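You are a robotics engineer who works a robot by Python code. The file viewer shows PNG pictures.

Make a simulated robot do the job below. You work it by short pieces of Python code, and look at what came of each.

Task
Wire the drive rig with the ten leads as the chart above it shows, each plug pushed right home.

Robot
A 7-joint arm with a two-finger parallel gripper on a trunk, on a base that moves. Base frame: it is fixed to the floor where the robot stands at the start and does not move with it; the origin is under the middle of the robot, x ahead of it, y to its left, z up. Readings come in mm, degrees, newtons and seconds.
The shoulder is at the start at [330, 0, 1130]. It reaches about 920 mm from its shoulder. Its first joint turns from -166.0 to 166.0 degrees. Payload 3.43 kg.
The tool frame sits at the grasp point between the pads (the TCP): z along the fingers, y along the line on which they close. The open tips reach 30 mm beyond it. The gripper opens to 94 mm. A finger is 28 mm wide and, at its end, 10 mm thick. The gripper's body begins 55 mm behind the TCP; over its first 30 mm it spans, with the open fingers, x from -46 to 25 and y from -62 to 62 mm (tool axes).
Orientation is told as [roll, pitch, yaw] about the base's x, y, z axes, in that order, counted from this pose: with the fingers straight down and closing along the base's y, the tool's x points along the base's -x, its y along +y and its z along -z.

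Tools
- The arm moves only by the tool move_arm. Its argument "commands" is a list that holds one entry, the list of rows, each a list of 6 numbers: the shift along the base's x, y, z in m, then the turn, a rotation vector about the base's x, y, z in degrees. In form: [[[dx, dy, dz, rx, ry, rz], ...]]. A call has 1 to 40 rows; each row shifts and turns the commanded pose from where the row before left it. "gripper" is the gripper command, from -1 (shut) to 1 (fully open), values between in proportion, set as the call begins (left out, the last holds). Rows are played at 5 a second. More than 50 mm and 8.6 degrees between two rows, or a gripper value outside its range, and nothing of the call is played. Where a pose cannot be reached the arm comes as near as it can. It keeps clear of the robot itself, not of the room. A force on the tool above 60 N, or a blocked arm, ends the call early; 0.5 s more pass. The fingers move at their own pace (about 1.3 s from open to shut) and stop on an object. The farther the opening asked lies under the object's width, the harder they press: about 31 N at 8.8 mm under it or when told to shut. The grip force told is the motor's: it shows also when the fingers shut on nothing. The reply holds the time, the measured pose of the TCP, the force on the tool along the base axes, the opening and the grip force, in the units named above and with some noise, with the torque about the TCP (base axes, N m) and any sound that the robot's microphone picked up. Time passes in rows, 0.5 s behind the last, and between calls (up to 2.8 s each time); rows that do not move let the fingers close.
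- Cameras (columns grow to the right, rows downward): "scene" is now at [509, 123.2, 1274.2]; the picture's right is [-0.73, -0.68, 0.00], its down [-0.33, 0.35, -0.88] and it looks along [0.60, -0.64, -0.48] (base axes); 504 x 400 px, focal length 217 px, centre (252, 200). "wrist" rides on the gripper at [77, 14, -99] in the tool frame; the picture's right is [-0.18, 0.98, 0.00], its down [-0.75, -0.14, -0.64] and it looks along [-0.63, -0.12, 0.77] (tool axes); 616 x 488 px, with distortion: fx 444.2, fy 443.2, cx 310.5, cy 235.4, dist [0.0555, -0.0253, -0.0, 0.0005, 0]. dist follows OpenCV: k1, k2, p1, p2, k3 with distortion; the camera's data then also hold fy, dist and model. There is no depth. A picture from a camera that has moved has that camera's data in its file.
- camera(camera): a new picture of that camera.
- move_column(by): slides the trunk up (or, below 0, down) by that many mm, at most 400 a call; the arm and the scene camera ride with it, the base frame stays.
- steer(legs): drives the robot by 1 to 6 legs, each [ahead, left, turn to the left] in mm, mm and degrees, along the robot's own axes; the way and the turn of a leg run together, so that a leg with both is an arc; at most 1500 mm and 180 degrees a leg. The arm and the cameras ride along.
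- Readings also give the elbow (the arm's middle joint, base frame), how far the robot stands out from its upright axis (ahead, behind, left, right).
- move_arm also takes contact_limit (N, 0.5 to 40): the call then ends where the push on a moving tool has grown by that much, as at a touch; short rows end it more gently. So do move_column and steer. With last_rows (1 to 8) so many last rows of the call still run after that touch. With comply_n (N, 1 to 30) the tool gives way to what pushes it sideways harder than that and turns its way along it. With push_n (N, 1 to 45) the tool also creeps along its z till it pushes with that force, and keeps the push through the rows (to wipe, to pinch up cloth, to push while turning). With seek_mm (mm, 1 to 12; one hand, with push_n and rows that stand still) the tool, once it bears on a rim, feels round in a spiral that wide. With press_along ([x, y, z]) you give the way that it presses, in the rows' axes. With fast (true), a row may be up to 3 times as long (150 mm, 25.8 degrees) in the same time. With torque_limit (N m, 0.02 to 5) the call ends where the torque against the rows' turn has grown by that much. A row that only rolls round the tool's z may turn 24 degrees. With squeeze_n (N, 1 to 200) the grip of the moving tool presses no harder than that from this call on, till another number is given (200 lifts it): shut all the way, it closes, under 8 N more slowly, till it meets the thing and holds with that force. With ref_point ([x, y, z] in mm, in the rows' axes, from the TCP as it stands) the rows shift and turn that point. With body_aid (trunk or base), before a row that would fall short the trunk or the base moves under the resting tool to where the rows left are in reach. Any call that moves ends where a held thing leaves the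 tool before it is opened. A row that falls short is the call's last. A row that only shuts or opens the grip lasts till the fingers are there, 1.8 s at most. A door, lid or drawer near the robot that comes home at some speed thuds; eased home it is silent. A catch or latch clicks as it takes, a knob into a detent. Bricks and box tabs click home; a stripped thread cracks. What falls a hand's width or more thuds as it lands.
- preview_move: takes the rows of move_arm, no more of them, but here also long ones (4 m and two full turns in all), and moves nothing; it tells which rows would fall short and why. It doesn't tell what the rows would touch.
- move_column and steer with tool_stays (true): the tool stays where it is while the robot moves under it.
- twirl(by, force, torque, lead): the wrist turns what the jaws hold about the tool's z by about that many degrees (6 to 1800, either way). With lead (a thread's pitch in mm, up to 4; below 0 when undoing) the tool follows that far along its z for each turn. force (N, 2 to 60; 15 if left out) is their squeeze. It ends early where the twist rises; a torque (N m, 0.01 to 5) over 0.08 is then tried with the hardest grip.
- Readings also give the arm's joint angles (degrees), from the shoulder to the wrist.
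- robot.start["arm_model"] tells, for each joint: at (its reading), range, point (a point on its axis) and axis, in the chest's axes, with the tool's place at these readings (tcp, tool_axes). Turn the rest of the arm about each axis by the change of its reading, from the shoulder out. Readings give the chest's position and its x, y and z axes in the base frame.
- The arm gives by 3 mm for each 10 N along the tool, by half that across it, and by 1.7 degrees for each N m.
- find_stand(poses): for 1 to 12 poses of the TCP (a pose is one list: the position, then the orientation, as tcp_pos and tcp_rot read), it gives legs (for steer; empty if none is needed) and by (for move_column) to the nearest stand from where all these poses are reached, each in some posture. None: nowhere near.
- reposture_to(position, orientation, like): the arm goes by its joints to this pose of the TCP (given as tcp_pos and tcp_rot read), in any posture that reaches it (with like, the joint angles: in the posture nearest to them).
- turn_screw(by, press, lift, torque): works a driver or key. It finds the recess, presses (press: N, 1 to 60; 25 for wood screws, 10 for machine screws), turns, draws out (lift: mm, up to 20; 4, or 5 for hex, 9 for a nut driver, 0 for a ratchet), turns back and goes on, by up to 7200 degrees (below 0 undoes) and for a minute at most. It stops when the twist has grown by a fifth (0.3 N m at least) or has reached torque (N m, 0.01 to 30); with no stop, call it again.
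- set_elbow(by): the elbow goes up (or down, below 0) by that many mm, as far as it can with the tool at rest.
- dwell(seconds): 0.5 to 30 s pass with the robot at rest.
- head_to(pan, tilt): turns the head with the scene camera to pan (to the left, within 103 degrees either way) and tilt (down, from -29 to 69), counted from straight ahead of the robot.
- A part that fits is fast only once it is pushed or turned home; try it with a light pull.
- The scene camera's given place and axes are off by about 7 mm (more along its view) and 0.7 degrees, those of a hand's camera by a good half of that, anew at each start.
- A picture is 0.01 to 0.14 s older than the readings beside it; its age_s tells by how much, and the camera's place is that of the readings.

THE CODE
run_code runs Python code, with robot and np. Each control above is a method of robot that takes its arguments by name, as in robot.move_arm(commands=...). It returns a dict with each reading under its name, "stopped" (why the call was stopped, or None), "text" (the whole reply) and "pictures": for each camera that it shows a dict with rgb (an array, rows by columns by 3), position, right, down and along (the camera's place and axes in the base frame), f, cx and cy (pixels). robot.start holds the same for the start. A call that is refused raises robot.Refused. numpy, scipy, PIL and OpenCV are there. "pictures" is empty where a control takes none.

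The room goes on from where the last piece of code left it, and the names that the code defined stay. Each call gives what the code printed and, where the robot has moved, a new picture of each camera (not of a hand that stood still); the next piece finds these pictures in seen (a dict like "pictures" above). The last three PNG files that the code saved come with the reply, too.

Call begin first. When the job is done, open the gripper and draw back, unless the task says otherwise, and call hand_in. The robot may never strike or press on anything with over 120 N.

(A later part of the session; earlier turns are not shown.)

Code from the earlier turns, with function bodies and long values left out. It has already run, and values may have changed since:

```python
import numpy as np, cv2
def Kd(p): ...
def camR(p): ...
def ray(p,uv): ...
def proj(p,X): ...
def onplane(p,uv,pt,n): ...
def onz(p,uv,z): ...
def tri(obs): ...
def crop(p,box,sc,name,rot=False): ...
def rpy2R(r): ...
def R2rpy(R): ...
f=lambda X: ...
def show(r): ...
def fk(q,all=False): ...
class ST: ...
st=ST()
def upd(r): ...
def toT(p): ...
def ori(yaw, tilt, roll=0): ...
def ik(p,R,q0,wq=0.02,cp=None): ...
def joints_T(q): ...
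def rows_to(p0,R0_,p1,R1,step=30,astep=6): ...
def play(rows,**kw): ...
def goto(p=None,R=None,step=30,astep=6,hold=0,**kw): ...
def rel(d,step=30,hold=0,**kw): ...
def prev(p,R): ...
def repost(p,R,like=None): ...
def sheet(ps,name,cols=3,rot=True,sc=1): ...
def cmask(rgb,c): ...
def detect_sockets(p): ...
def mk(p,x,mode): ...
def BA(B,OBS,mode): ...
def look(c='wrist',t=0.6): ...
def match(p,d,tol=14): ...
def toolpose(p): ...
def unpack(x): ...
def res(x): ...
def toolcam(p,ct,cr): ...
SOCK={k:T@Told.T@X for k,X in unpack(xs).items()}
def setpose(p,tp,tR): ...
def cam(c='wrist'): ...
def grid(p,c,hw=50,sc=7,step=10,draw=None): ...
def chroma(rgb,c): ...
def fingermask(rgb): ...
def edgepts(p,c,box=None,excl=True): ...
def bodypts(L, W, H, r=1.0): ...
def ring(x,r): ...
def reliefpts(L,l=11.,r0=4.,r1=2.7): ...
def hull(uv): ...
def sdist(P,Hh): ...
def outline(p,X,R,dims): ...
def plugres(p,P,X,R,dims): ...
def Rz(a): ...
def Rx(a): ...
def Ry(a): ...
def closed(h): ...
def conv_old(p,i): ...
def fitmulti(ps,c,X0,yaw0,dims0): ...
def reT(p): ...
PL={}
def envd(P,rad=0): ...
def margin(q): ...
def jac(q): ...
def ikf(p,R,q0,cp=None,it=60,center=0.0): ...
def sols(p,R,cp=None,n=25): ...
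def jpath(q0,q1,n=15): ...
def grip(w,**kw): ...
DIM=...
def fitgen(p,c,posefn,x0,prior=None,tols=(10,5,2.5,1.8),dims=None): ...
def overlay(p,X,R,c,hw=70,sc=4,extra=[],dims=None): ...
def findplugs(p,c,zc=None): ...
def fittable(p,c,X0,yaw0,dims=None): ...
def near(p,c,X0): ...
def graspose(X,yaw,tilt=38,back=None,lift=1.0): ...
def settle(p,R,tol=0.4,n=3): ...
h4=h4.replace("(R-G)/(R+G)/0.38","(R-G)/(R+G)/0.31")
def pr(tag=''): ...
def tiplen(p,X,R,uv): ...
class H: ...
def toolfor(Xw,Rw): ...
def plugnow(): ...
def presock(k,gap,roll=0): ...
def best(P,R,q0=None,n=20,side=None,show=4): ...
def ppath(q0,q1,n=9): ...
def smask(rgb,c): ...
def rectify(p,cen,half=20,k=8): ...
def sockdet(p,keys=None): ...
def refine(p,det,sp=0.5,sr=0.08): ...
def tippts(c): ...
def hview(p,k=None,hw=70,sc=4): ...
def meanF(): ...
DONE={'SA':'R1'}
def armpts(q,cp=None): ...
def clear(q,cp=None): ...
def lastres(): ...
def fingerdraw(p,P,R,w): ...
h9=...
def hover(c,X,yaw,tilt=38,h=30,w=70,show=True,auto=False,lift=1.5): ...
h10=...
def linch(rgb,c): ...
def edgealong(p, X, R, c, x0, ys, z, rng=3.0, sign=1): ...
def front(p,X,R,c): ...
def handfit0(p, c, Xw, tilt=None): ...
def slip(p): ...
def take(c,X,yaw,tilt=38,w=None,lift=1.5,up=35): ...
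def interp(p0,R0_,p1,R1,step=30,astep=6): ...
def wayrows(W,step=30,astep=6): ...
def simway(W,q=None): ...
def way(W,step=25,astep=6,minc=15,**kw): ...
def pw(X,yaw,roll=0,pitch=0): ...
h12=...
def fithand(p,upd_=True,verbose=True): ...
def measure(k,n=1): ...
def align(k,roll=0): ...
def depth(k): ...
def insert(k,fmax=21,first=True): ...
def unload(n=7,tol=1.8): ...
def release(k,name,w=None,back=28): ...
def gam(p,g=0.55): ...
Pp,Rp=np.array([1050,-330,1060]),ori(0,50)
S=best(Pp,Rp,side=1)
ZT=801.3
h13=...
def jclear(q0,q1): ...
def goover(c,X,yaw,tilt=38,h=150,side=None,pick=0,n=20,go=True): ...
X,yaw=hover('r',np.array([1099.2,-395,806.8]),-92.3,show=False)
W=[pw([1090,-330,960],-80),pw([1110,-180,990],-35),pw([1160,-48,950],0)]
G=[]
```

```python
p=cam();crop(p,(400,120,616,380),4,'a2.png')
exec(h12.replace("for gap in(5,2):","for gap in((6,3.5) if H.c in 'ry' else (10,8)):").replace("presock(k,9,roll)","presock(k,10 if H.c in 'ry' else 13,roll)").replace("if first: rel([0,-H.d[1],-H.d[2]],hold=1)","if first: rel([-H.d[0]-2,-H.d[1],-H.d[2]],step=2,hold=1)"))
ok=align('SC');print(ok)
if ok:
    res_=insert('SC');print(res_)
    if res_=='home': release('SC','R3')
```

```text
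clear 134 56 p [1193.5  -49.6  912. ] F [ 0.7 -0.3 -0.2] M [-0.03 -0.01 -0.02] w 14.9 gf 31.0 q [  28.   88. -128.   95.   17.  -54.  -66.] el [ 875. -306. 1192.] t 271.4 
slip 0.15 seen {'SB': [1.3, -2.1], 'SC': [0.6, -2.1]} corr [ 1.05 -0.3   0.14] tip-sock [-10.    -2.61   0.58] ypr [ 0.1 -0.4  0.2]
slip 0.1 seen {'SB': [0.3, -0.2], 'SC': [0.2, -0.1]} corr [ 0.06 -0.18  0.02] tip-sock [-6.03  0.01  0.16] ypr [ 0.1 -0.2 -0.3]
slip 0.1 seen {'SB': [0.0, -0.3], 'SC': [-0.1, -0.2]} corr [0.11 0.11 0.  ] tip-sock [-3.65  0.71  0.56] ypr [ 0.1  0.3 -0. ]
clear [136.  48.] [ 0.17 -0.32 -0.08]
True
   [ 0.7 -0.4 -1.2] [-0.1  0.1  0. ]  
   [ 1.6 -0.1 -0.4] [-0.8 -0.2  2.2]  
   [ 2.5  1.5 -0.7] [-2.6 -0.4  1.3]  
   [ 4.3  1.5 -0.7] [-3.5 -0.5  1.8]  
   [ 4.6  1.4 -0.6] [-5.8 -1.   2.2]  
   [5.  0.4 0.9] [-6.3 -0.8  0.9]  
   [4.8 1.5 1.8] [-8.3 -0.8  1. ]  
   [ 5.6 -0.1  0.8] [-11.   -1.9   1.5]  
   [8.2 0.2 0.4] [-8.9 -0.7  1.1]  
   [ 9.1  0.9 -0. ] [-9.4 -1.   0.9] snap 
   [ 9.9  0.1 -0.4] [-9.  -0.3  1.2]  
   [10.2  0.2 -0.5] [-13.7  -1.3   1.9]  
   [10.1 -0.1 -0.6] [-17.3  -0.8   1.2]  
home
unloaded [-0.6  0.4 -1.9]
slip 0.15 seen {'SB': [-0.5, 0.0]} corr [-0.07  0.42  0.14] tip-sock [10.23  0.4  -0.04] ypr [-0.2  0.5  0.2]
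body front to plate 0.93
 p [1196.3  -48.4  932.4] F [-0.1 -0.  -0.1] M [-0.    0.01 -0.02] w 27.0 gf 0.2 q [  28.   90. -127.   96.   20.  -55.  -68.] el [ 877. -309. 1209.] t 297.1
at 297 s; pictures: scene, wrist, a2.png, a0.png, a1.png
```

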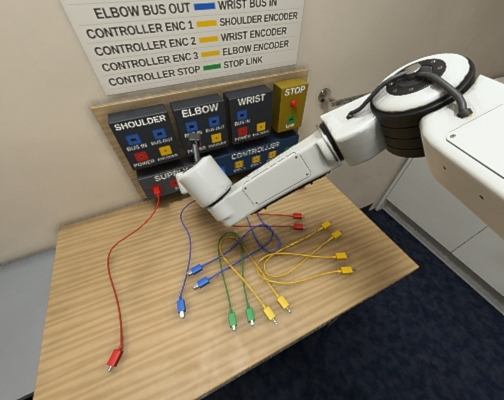

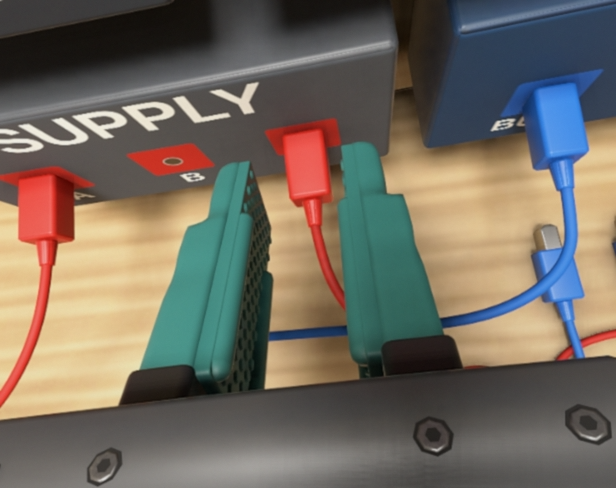

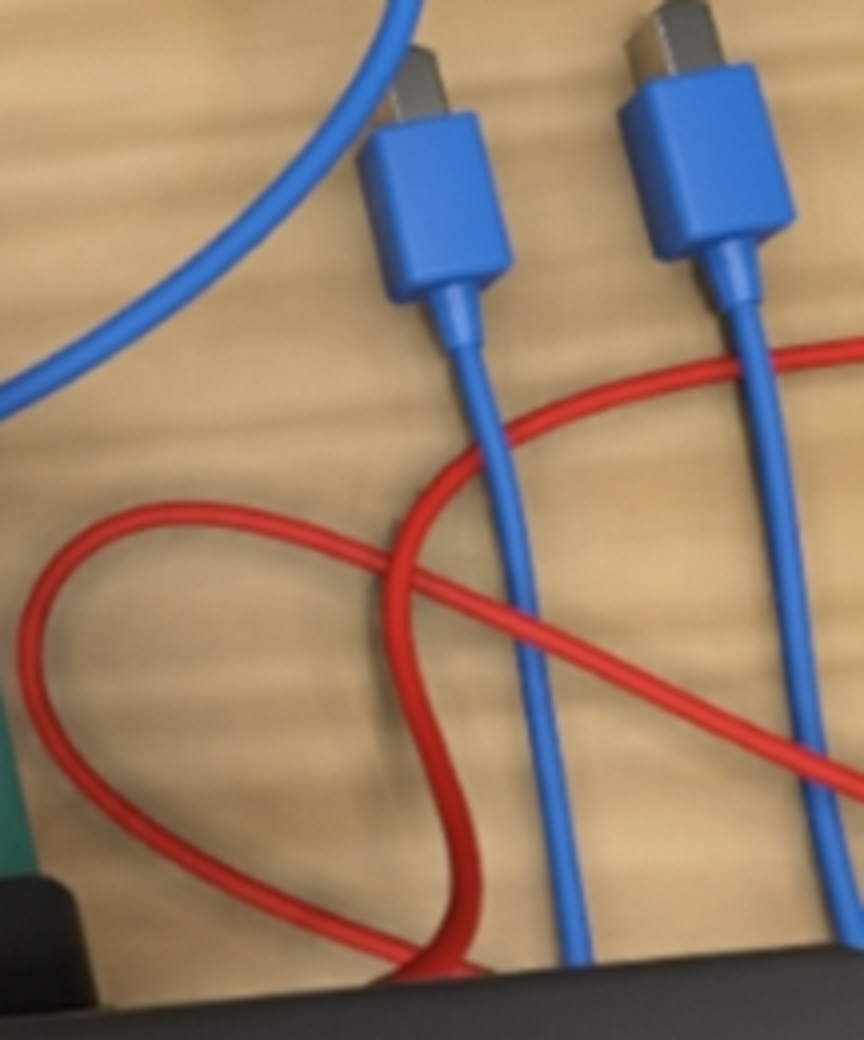

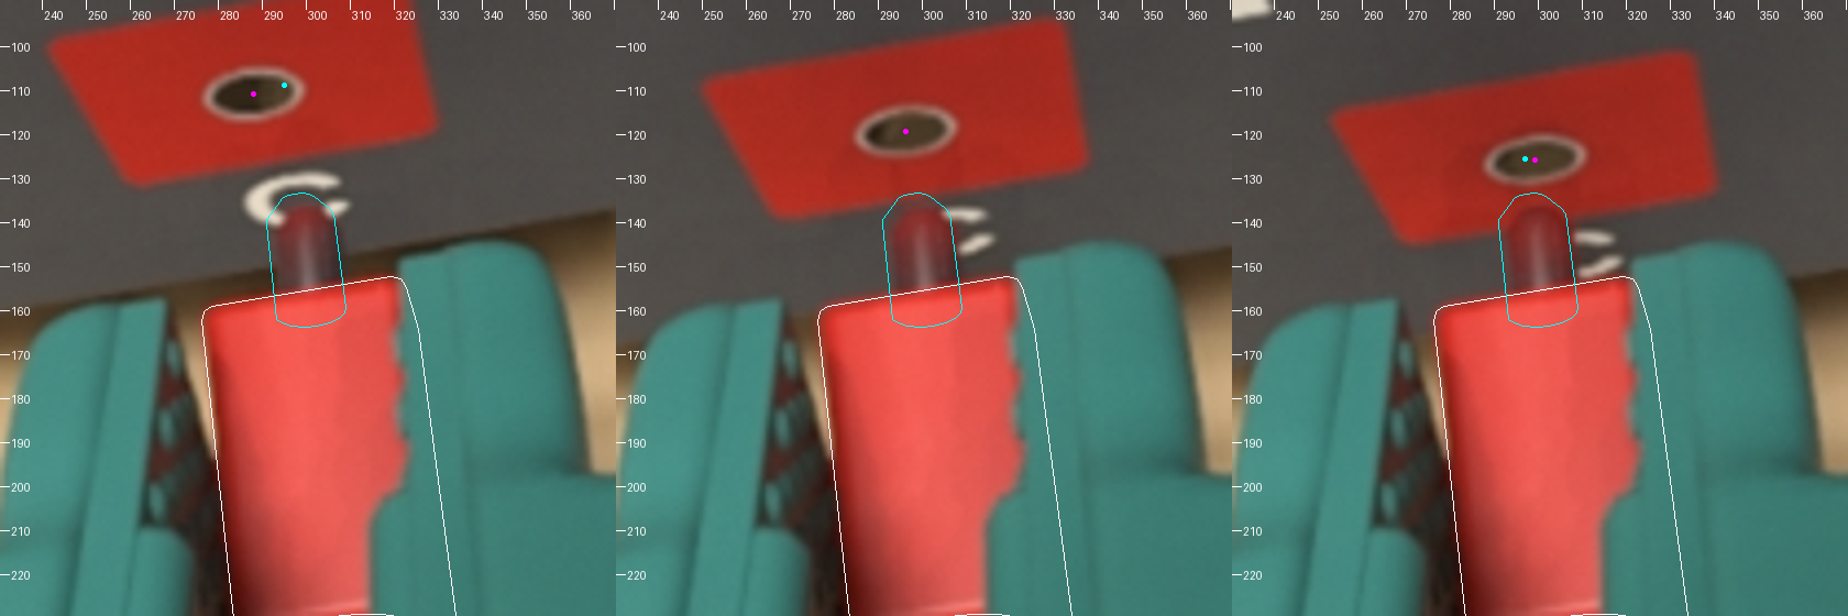

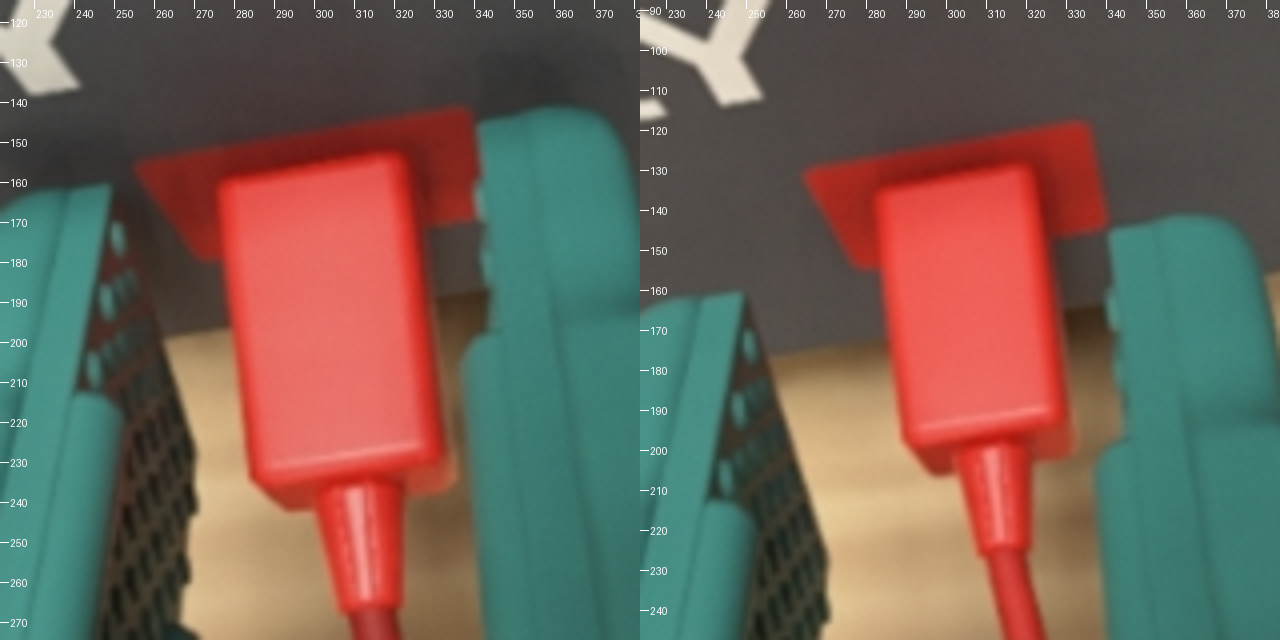

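```python
def park(name='a0.png'):
    way([(st.p-st.R[:,2]*45+[0,0,45],st.R)],gripper=1)
    ok=way([(Pp,Rp)])
    s=look('scene');p=cam();crop(s,(20,100,440,400),3.5,name);return s,p
s,p=park();crop(p,(0,0,616,488),2,'a1.png')
print(findplugs(p,'r'))
X,yaw=PL['R2b'];P,R=graspose(X,yaw);S=best(P,R,n=40,show=8)
```

```text
clear 184 90 p [1160.6  -49.2 1006.9] F [-0.4 -0.  -0.8] M [-0.01 -0.01  0.02] w 94.1 gf 0.0 q [  32.   99. -123.  110.   25.  -60.  -67.] el [ 865. -329. 1271.] t 298.4 
clear 277 185 p [1050.2 -330.4 1059.9] F [-0.4 -0.1  0. ] M [-0.    0.01 -0.01] w 94.1 gf 0.1 q [  77.  110. -114.  128.   44.  -40. -100.] el [ 649. -503. 1345.] t 301.4 
[(array([1139.77, -396.91,  806.8 ]), np.float64(-92.20561379757297), [np.int64(0), np.int64(5)])]
[-28.  66.  89.  59.  59.  84. 100.] 377 [45. 29.]
[ -24.   64.   98.   35. -128.  -88.  -57.] 378 [48. 29.]
[  18.   81. -131.   61.   92. -101.  -11.] 392 [31. 29.]
[  18.   81. -131.   61.   92. -101.  -11.] 392 [31. 29.]
[-21.  55.  66.  32. -97. -98. -60.] 405 [50. 29.]
[-10.  43.  25.  60. 110. 114.  97.] 514 [42. 29.]
at 302 s; pictures: scene, wrist, a0.png, a1.png
```

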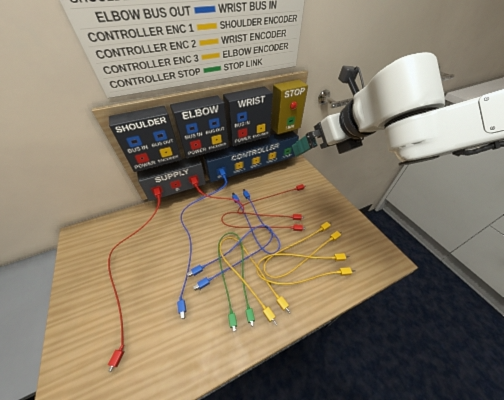

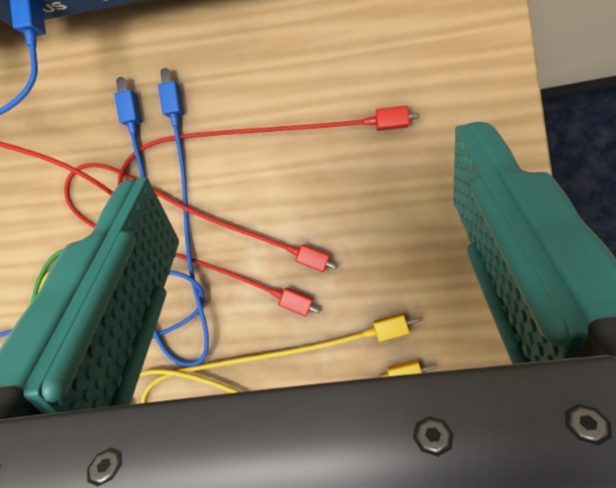

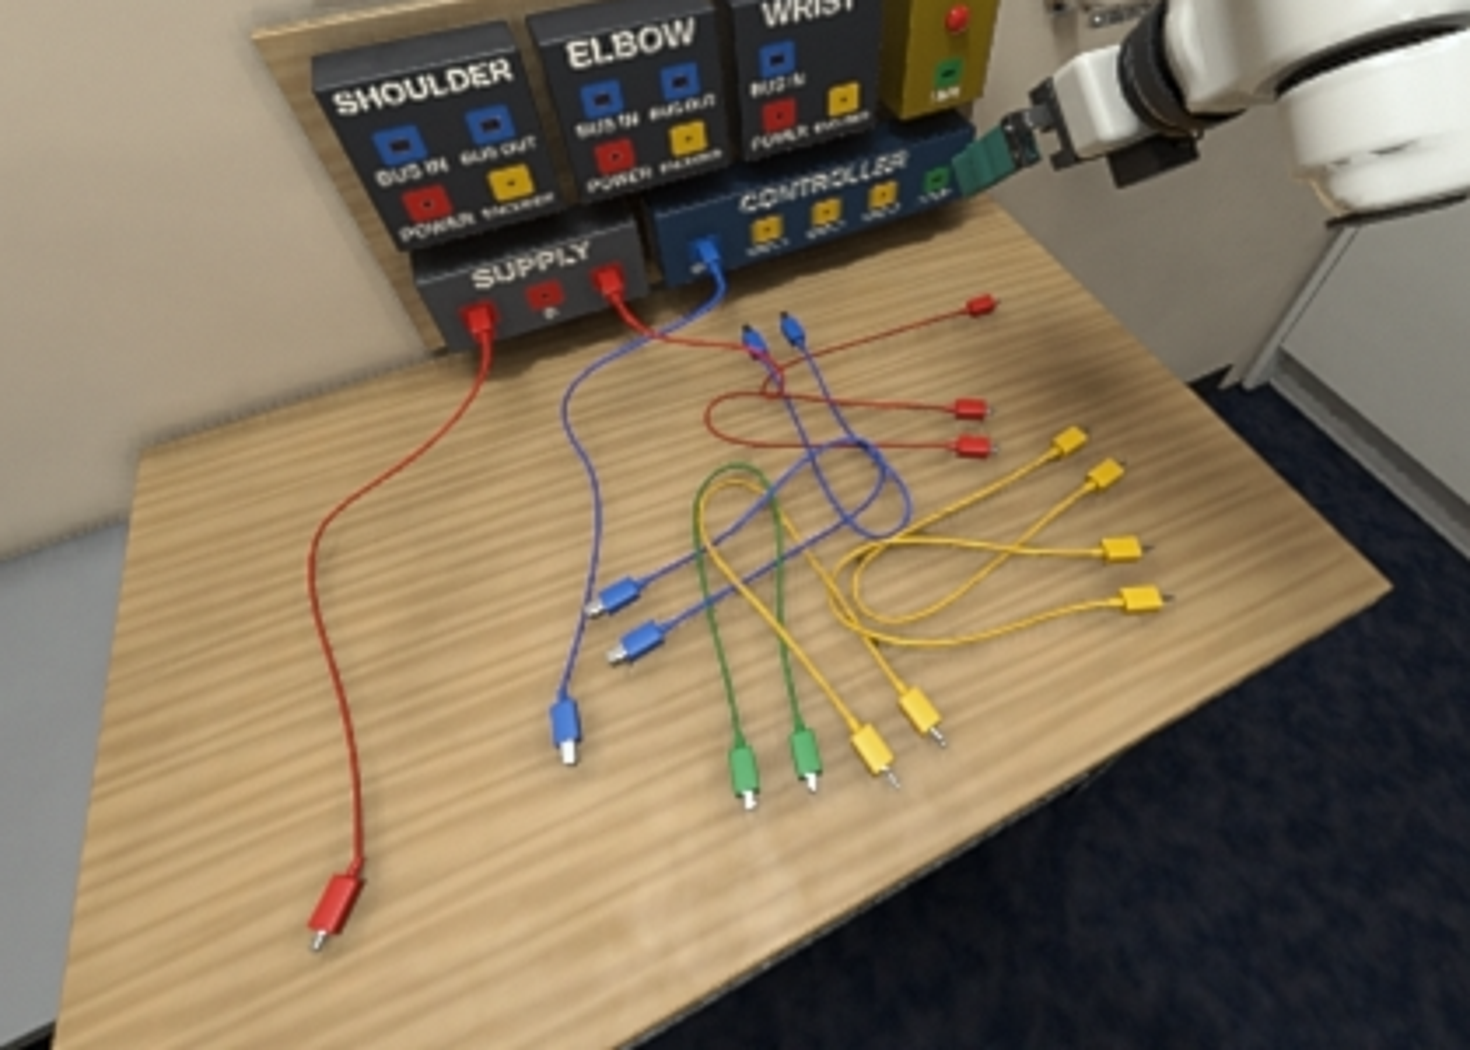

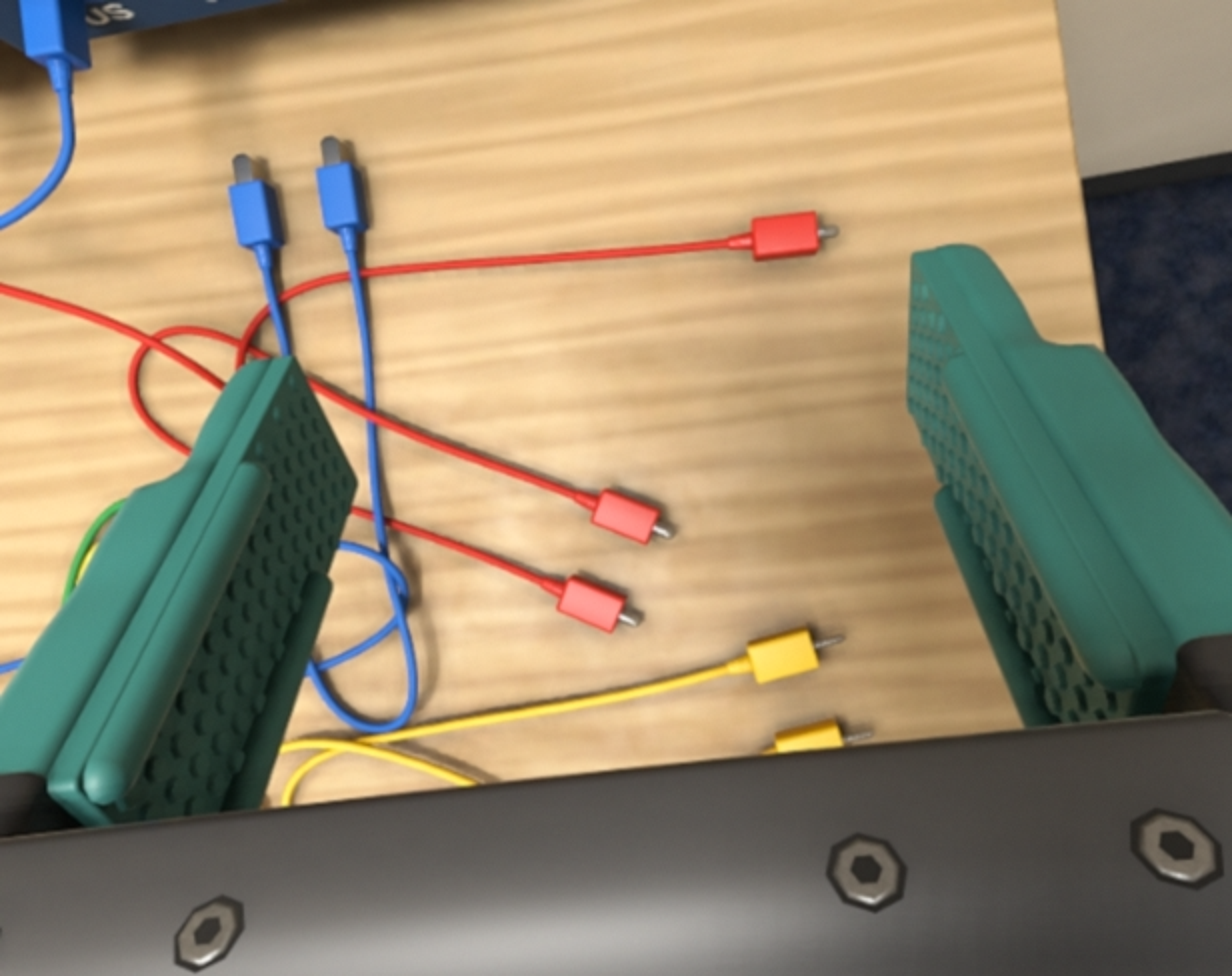

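```python
def envd(P,rad=0):
    P=np.atleast_2d(P)
    def box(lo,hi):
        d=np.maximum(np.array(lo)-P,P-np.array(hi));return np.linalg.norm(np.maximum(d,0),axis=1)+np.minimum(d.max(1),0)
    L=[box([760,-510,0],[1400,380,801]),box([1310,-2000,0],[1500,2000,2500]),box([1248,-425,850],[1400,110,1125]),box([1228,-400,1045],[1400,-365,1080]),box([1240,-1100,960],[1400,-470,1060]),box([-500,380,0],[950,1200,760]),box([-500,430,0],[950,1200,1300])]
    L+=[box(SOCK[k]-[40,9,9],SOCK[k]+[0,9,9]) for k in DONE]
    return np.min(L,axis=0)-rad
exec(h4.replace("(R-G)/(R+G)/0.31","(R-G)/(R+G)/0.26"))
for t in findplugs(p,'r')+findplugs(p,'y'): print(t)
X,yaw,sc=near(p,'r',PL['R2b'][0])
cp0=st.cp.copy()
for tilt in(38,46):
  for dz in(0,-80,80):
    P,R=graspose(X,yaw,tilt);q,e=ikf(P,R,[18,81,-131,61,92,-101,-11],cp0+[0,0,dz],center=.2);print(tilt,dz,q.round(0),round(e,1),np.round(clear(q,cp0+[0,0,dz])))
    q,e=ikf(P,R,[18,81,-131,61,-90,101,160],cp0+[0,0,dz],center=.2);print('     ',q.round(0),round(e,1),np.round(clear(q,cp0+[0,0,dz])))
```

```text
(array([1139.61, -396.78,  806.8 ]), np.float64(-93.20536435934217), [np.int64(0), np.int64(5)])
(array([1025.37, -315.35,  806.8 ]), np.float64(-138.31744551503866), [np.int64(0), np.int64(0)])
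38 0 [  17.   79. -131.   49.  102. -103.   -9.] 0.0 [10. 28.]
      [  13.   74. -128.   15.  -89.  106.  142.] 0.0 [12. 28.]
38 -80 [  20.   92. -134.   64.  109. -104.   -5.] 0.0 [ 9. 28.]
      [  19.   88. -136.   36.  -78.  108.  150.] 0.0 [ 2. 28.]
38 80 [  12.   66. -123.   31.   89. -101.  -16.] 13.7 [27. 35.]
      [  10.   62.  -54.    8. -164.  101.  138.] 18.5 [40. 36.]
46 0 [  24.   82. -127.   62.   98.  -98.   -3.] 0.0 [24. 39.]
      [  22.   79. -125.   33.  -88.  100.  151.] 0.0 [20. 39.]
46 -80 [  26.   94. -128.   73.  106.  -99.   -1.] 0.0 [24. 39.]
      [  26.   90. -130.   46.  -79.  102.  155.] 0.0 [15. 39.]
46 80 [  17.   68. -122.   40.   89.  -96.  -12.] 0.0 [27. 39.]
      [  12.   62.  -52.    9. -162.   99.  138.] 3.1 [41. 41.]
at 302 s; pictures: none, as the robot has not moved
```

```python
def hint(p,a,b,c,fit=True):
    # a: middle of the body's rear end, b: middle of its front end (pixels)
    A_,B_=onz(p,[a,b],ZT+DIM[c][2]*.8);d=B_-A_;yaw=np.degrees(np.arctan2(d[1],d[0]));X=(A_+B_)/2+d/np.linalg.norm(d)*13;X[2]=ZT+DIM[c][2]/2
    print('hint',X.round(1),round(yaw,1),round(np.linalg.norm(d),1))
    if fit:
        X2,yaw2,e,n=fittable(p,c,X,yaw);print('fit',X2.round(1),round(yaw2,1),round(e,2),n)
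        if e<1 and n>50: X,yaw=X2,yaw2
    return X,yaw
X,yaw=hint(p,(299,254),(327,263),'r')
for tilt in(38,46):
  for dz in(0,80):
    P,R=graspose(X,yaw,tilt);q,e=ikf(P,R,[18,81,-131,61,92,-101,-11],cp0+[0,0,dz],center=.2);print(tilt,dz,q.round(0),round(e,1),np.round(clear(q,cp0+[0,0,dz])))
```

```text
hint [1028.9 -315.1  806.8] -115.7 24.8
fit [1029.  -313.8  806.8] -119.9 0.54 137
38 0 [  22.   82. -131.   70.   88. -101.   -8.] 0.0 [40. 28.]
38 80 [  18.   68. -126.   51.   78.  -99.  -15.] 0.0 [44. 28.]
46 0 [  28.   84. -127.   77.   86.  -96.   -7.] 0.0 [64. 39.]
46 80 [  25.   71. -124.   63.   77.  -95.  -12.] 0.0 [64. 39.]
at 302 s; pictures: none, as the robot has not moved
```

```python
if goover('r',X,yaw,44,h=130,side=1):
    print(clear(st.q))
    X,yaw=hover('r',X,yaw,44,show=False);print(clear(st.q))
    if clear(st.q)[0]>35:
        take('r',X,yaw,44);print(clear(st.q))
        W=[pw([990,-270,900],-100),pw([980,-120,930],-50),pw([1040,7,950],-10),pw([1160,7,950],0)];simway(W)
```

```text
[  27.   83. -128.   76.   86.  -97.   -7.] 277 [61. 37.]
[  27.   83. -128.   76.   86.  -97.   -7.] 277 [61. 37.]
[  27.   83. -128.   76.   86.  -97.   -7.] 277 [61. 37.]
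[  25.   81. -124.   49.  -99.   98.  149.] 433 [37. 37.]
hover q [  30.   99. -124.   89.   96. -103.   -6.] 0.0 path [  62.   85.  122.  923. 1100. 1028.]
 p [1046.3 -282.5  963.1] F [-0.4  0.1  0.7] M [ 0.01 -0.01  0.01] w 94.1 gf 0.1 q [  32.   97. -121.   89.   94. -106.   -6.] el [ 865. -328. 1260.] t 304.6 
(np.float64(61.34070448117018), np.float64(84.28441198474479))
plug [1027.8 -313.2  806.8] -119.4 0.26 267
(np.float64(62.14001574819963), np.float64(65.57288751416218))
plug [1027.7 -314.   806.8] -119.6 0.44 221
down p [1044.  -285.9  831.1] F [-0.8 -0.8  0.5] M [ 0.03  0.03 -0.01] w 24.6 gf 0.1 q [  28.   84. -127.   77.   86.  -98.   -7.] el [ 871. -305. 1166.] t 311.4 
shut p [1044.3 -285.6  831. ] F [0.6 0.4 3.4] M [ 0.03  0.03 -0.01] w 15.0 gf 31.2 q [  28.   84. -127.   77.   86.  -98.   -7.] el [ 872. -305. 1167.] t 313.3 
in hand [ 6.01 -0.35 41.39] edge 88
slip 0.0 (np.float64(64.63126795417679), np.float64(70.73436807284031))
  sim [ 996. -237.  925.] [  32.   97. -125.  110.   83. -101.   -2.] clear [89. 86.] err 0.0
  sim [958. -94. 955.] [  22.  102. -127.  134.   60. -100.  -13.] clear [189. 132.] err 0.0
  sim [1007.   13.  975.] [  19.  104. -129.  130.   37.  -83.  -42.] clear [229. 162.] err 0.0
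  sim [1126.    7.  975.] [  22.  104. -130.  111.   34.  -60.  -60.] clear [202. 110.] err 0.0
   every row is in reach
at 315 s; pictures: scene, wrist, a0.png
```

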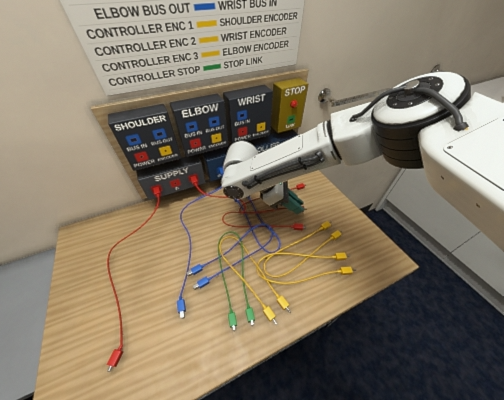

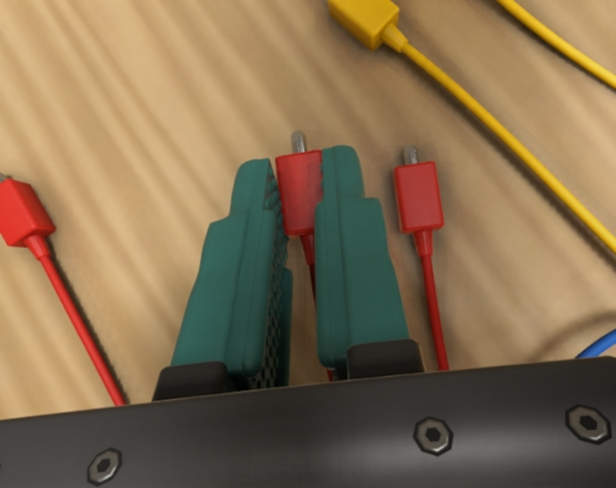

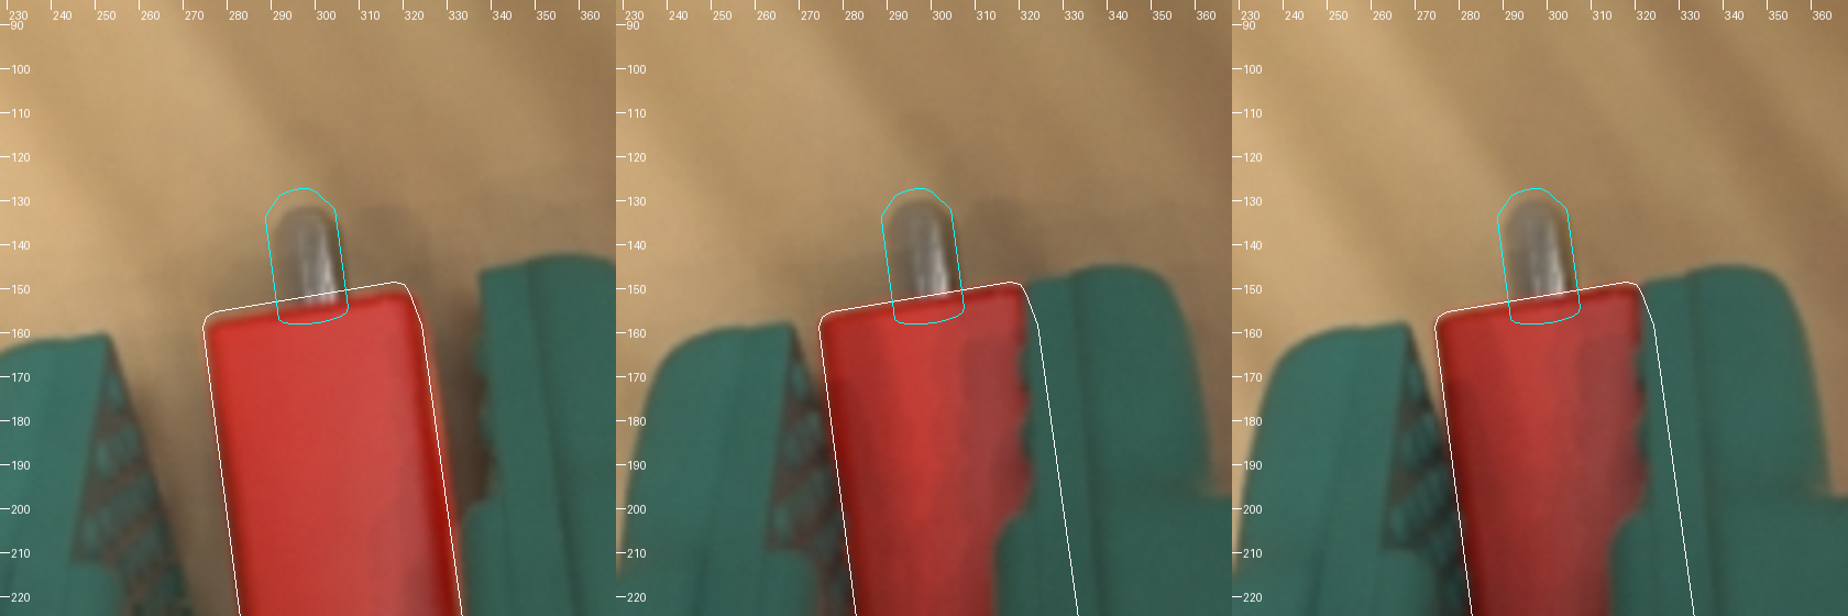

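```python
W=[pw([950,-260,880],-110),pw([930,-110,900],-70),pw([1020,10,950],-20),pw([1160,7,950],0)];simway(W)
G=[]
for w_ in W:
    if not way([w_],step=20): break
    G.append(look('scene'))
sheet([g['rgb'][110:380,60:400] for g in G],'a0.png',2,False,2.3)
```

```text
sim [ 961. -228.  905.] [  32.   95. -124.  110.   89. -102.    8.] clear [92. 81.] err 0.0
  sim [918. -78. 925.] [  15.   97. -126.  128.   77. -103.    6.] clear [198. 112.] err 0.0
  sim [988.  21. 975.] [  14.  102. -126.  130.   46.  -92.  -34.] clear [227. 134.] err 0.0
  sim [1126.    7.  975.] [  22.  103. -129.  111.   34.  -60.  -61.] clear [202. 110.] err 0.0
   every row is in reach
clear 171 109 p [ 962.8 -228.9  903. ] F [ 0.3 -0.1 -0.4] M [ 0.03  0.02 -0.03] w 14.9 gf 31.4 q [  33.   95. -123.  110.   90. -103.    8.] el [ 864. -335. 1236.] t 316.9 
clear 220 130 p [920.  -76.5 926.6] F [ 0.3 -0.6  0.2] M [-0.03 -0.    0.02] w 14.9 gf 31.1 q [  14.   99. -126.  128.   79. -102.    5.] el [ 897. -224. 1260.] t 319.4 
clear 236 178 p [985.7  21.5 973.1] F [-0.4 -0.  -0.8] M [ 0.04 -0.04 -0.02] w 15.0 gf 30.7 q [  13.  105. -128.  130.   47.  -89.  -32.] el [ 892. -213. 1305.] t 322.2 
clear 201 109 p [1128.6    4.2  975.2] F [ 0.   0.4 -0.4] M [-0.02  0.02  0.01] w 15.0 gf 30.5 q [  23.  102. -127.  111.   34.  -62.  -63.] el [ 884. -277. 1280.] t 324.8
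at 325 s; pictures: scene, wrist, a0.png
```

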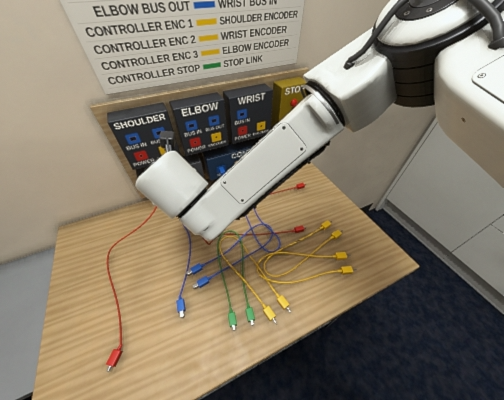

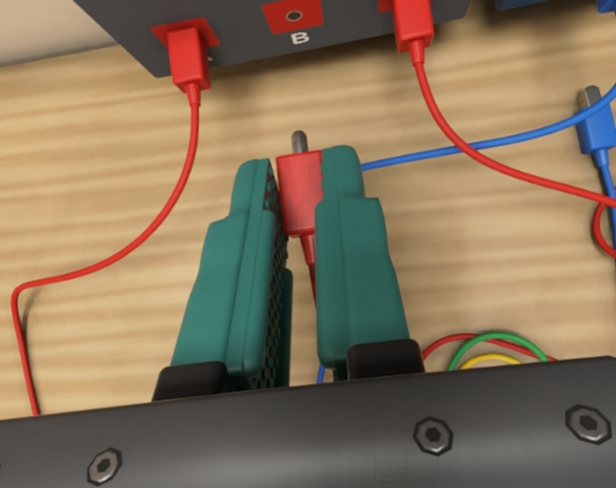

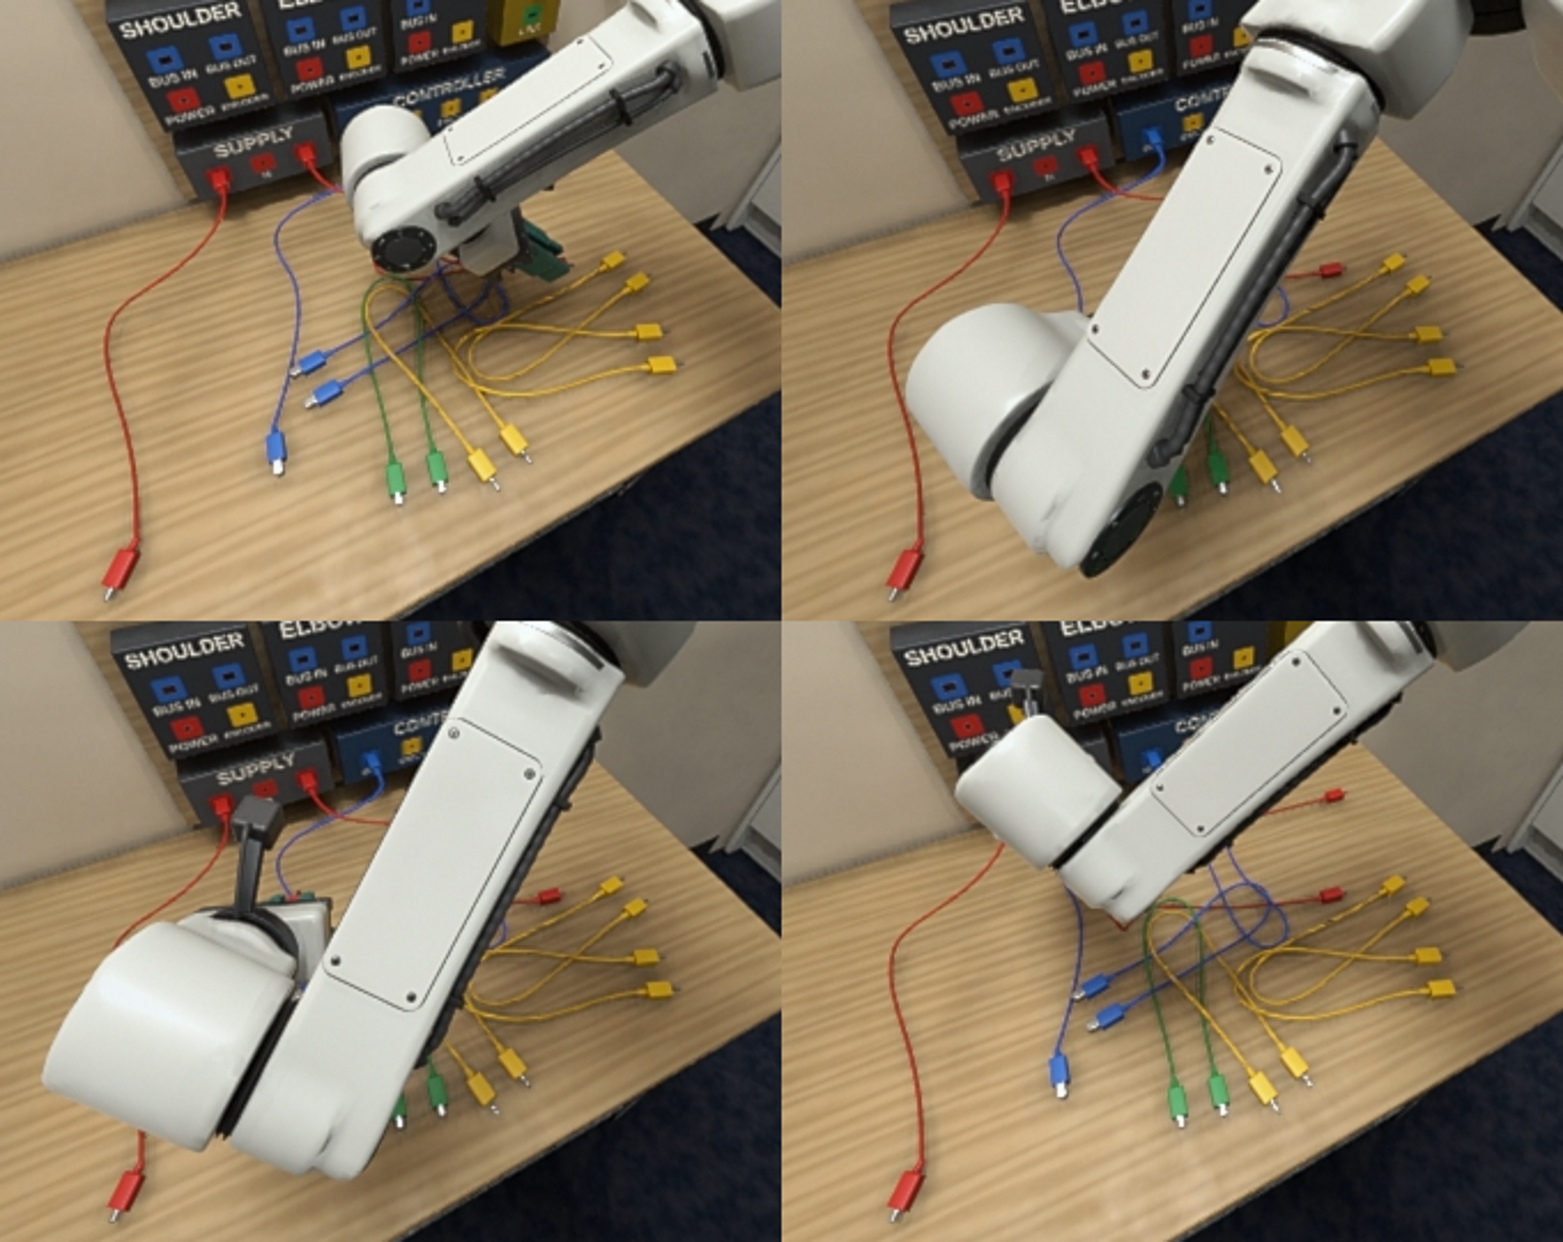

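```python
def plugin(k,name,roll=0):
    ok=align(k,roll);print('aligned',ok)
    if ok:
        res_=insert(k);print(res_)
        if res_=='home': release(k,name);return True
    return False
if plugin('SB','R2'):
    s,p=park('a2.png')
```

```text
clear 135 42 p [1193.4    7.5  912.6] F [ 0.1  0.  -0.8] M [-0.04 -0.    0.04] w 15.0 gf 31.2 q [  19.   94. -127.   94.   34.  -54.  -70.] el [ 893. -256. 1210.] t 327.5 
slip 0.0 seen {'SB': [-0.1, -1.9]} corr [0.71 0.3  0.23] tip-sock [-11.74   1.41  -0.26] ypr [-0.2 -0.2  0.3]
slip 0.0 seen {'SB': [0.5, -1.3]} corr [ 0.46 -0.32  0.1 ] tip-sock [-5.36  0.48 -1.43] ypr [ 0.1  0.4 -0.1]
slip 0.0 seen {'SB': [-0.6, 1.1]} corr [-0.38  0.49 -0.07] tip-sock [-3.72 -0.01  0.82] ypr [ 0.2 -0.   0.1]
clear [127.  34.] [ 0.53 -0.21  0.16]
aligned True
   [-2.1  0.4  0.7] [ 0.   0.2 -0.2]  
   [-0.7  0.5 -0.8] [-0.1  0.1 -0. ]  
   [0.8 0.8 0.7] [-1.5  0.1 -1.4]  
   [1.8 0.7 0.8] [-3.1  0.5 -0.2]  
   [3.2 0.9 0.6] [-5.2 -0.7  0.1]  
   [3.5 0.7 0.7] [-5.8 -0.2  0. ]  
   [5.1 1.1 0.1] [-9.  -0.9  1. ]  
   [ 4.9  0.7 -0.6] [-10.3  -0.4   1.1]  
   [8.5 0.7 0.7] [-8.7 -0.9  0.7]  
   [8.6 0.8 0.8] [-9.  -1.  -0.7]  
   [10.5  1.5  1.5] [-11.6  -1.7   1. ] snap 
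   [10.6  1.5  1.4] [-14.3  -1.1   0. ]  
   [10.5  1.4  1.4] [-18.1  -2.3   0.3]  
home
unloaded [-1.1  0.9  0.9]
slip -0.1 seen {} corr [0. 0. 0.] tip-sock [10.55  0.66  0.55] ypr [ 0.3 -0.1  0.1]
body front to plate 1.25
 p [1200.1    6.6  935.8] F [ 0.3 -0.1 -0.2] M [ 0.01  0.04 -0.02] w 26.8 gf 0.0 q [  20.   96. -125.   95.   37.  -54.  -72.] el [ 891. -259. 1226.] t 351.0 
clear 167 73 p [1166.7    5.1 1012.9] F [-0.3 -0.7 -0.3] M [-0.01 -0.   -0.02] w 93.9 gf 0.1 q [  24.  105. -121.  106.   42.  -59.  -72.] el [ 878. -280. 1286.] t 352.2 
clear 274 181 p [1053.8 -328.9 1060.5] F [0.  0.2 0.2] M [-0.    0.01  0.02] w 93.9 gf 0.1 q [  77.  109. -111.  128.   48.  -42. -104.] el [ 647. -502. 1331.] t 355.6
at 356 s; pictures: scene, wrist, a0.png, a1.png, a2.png
```

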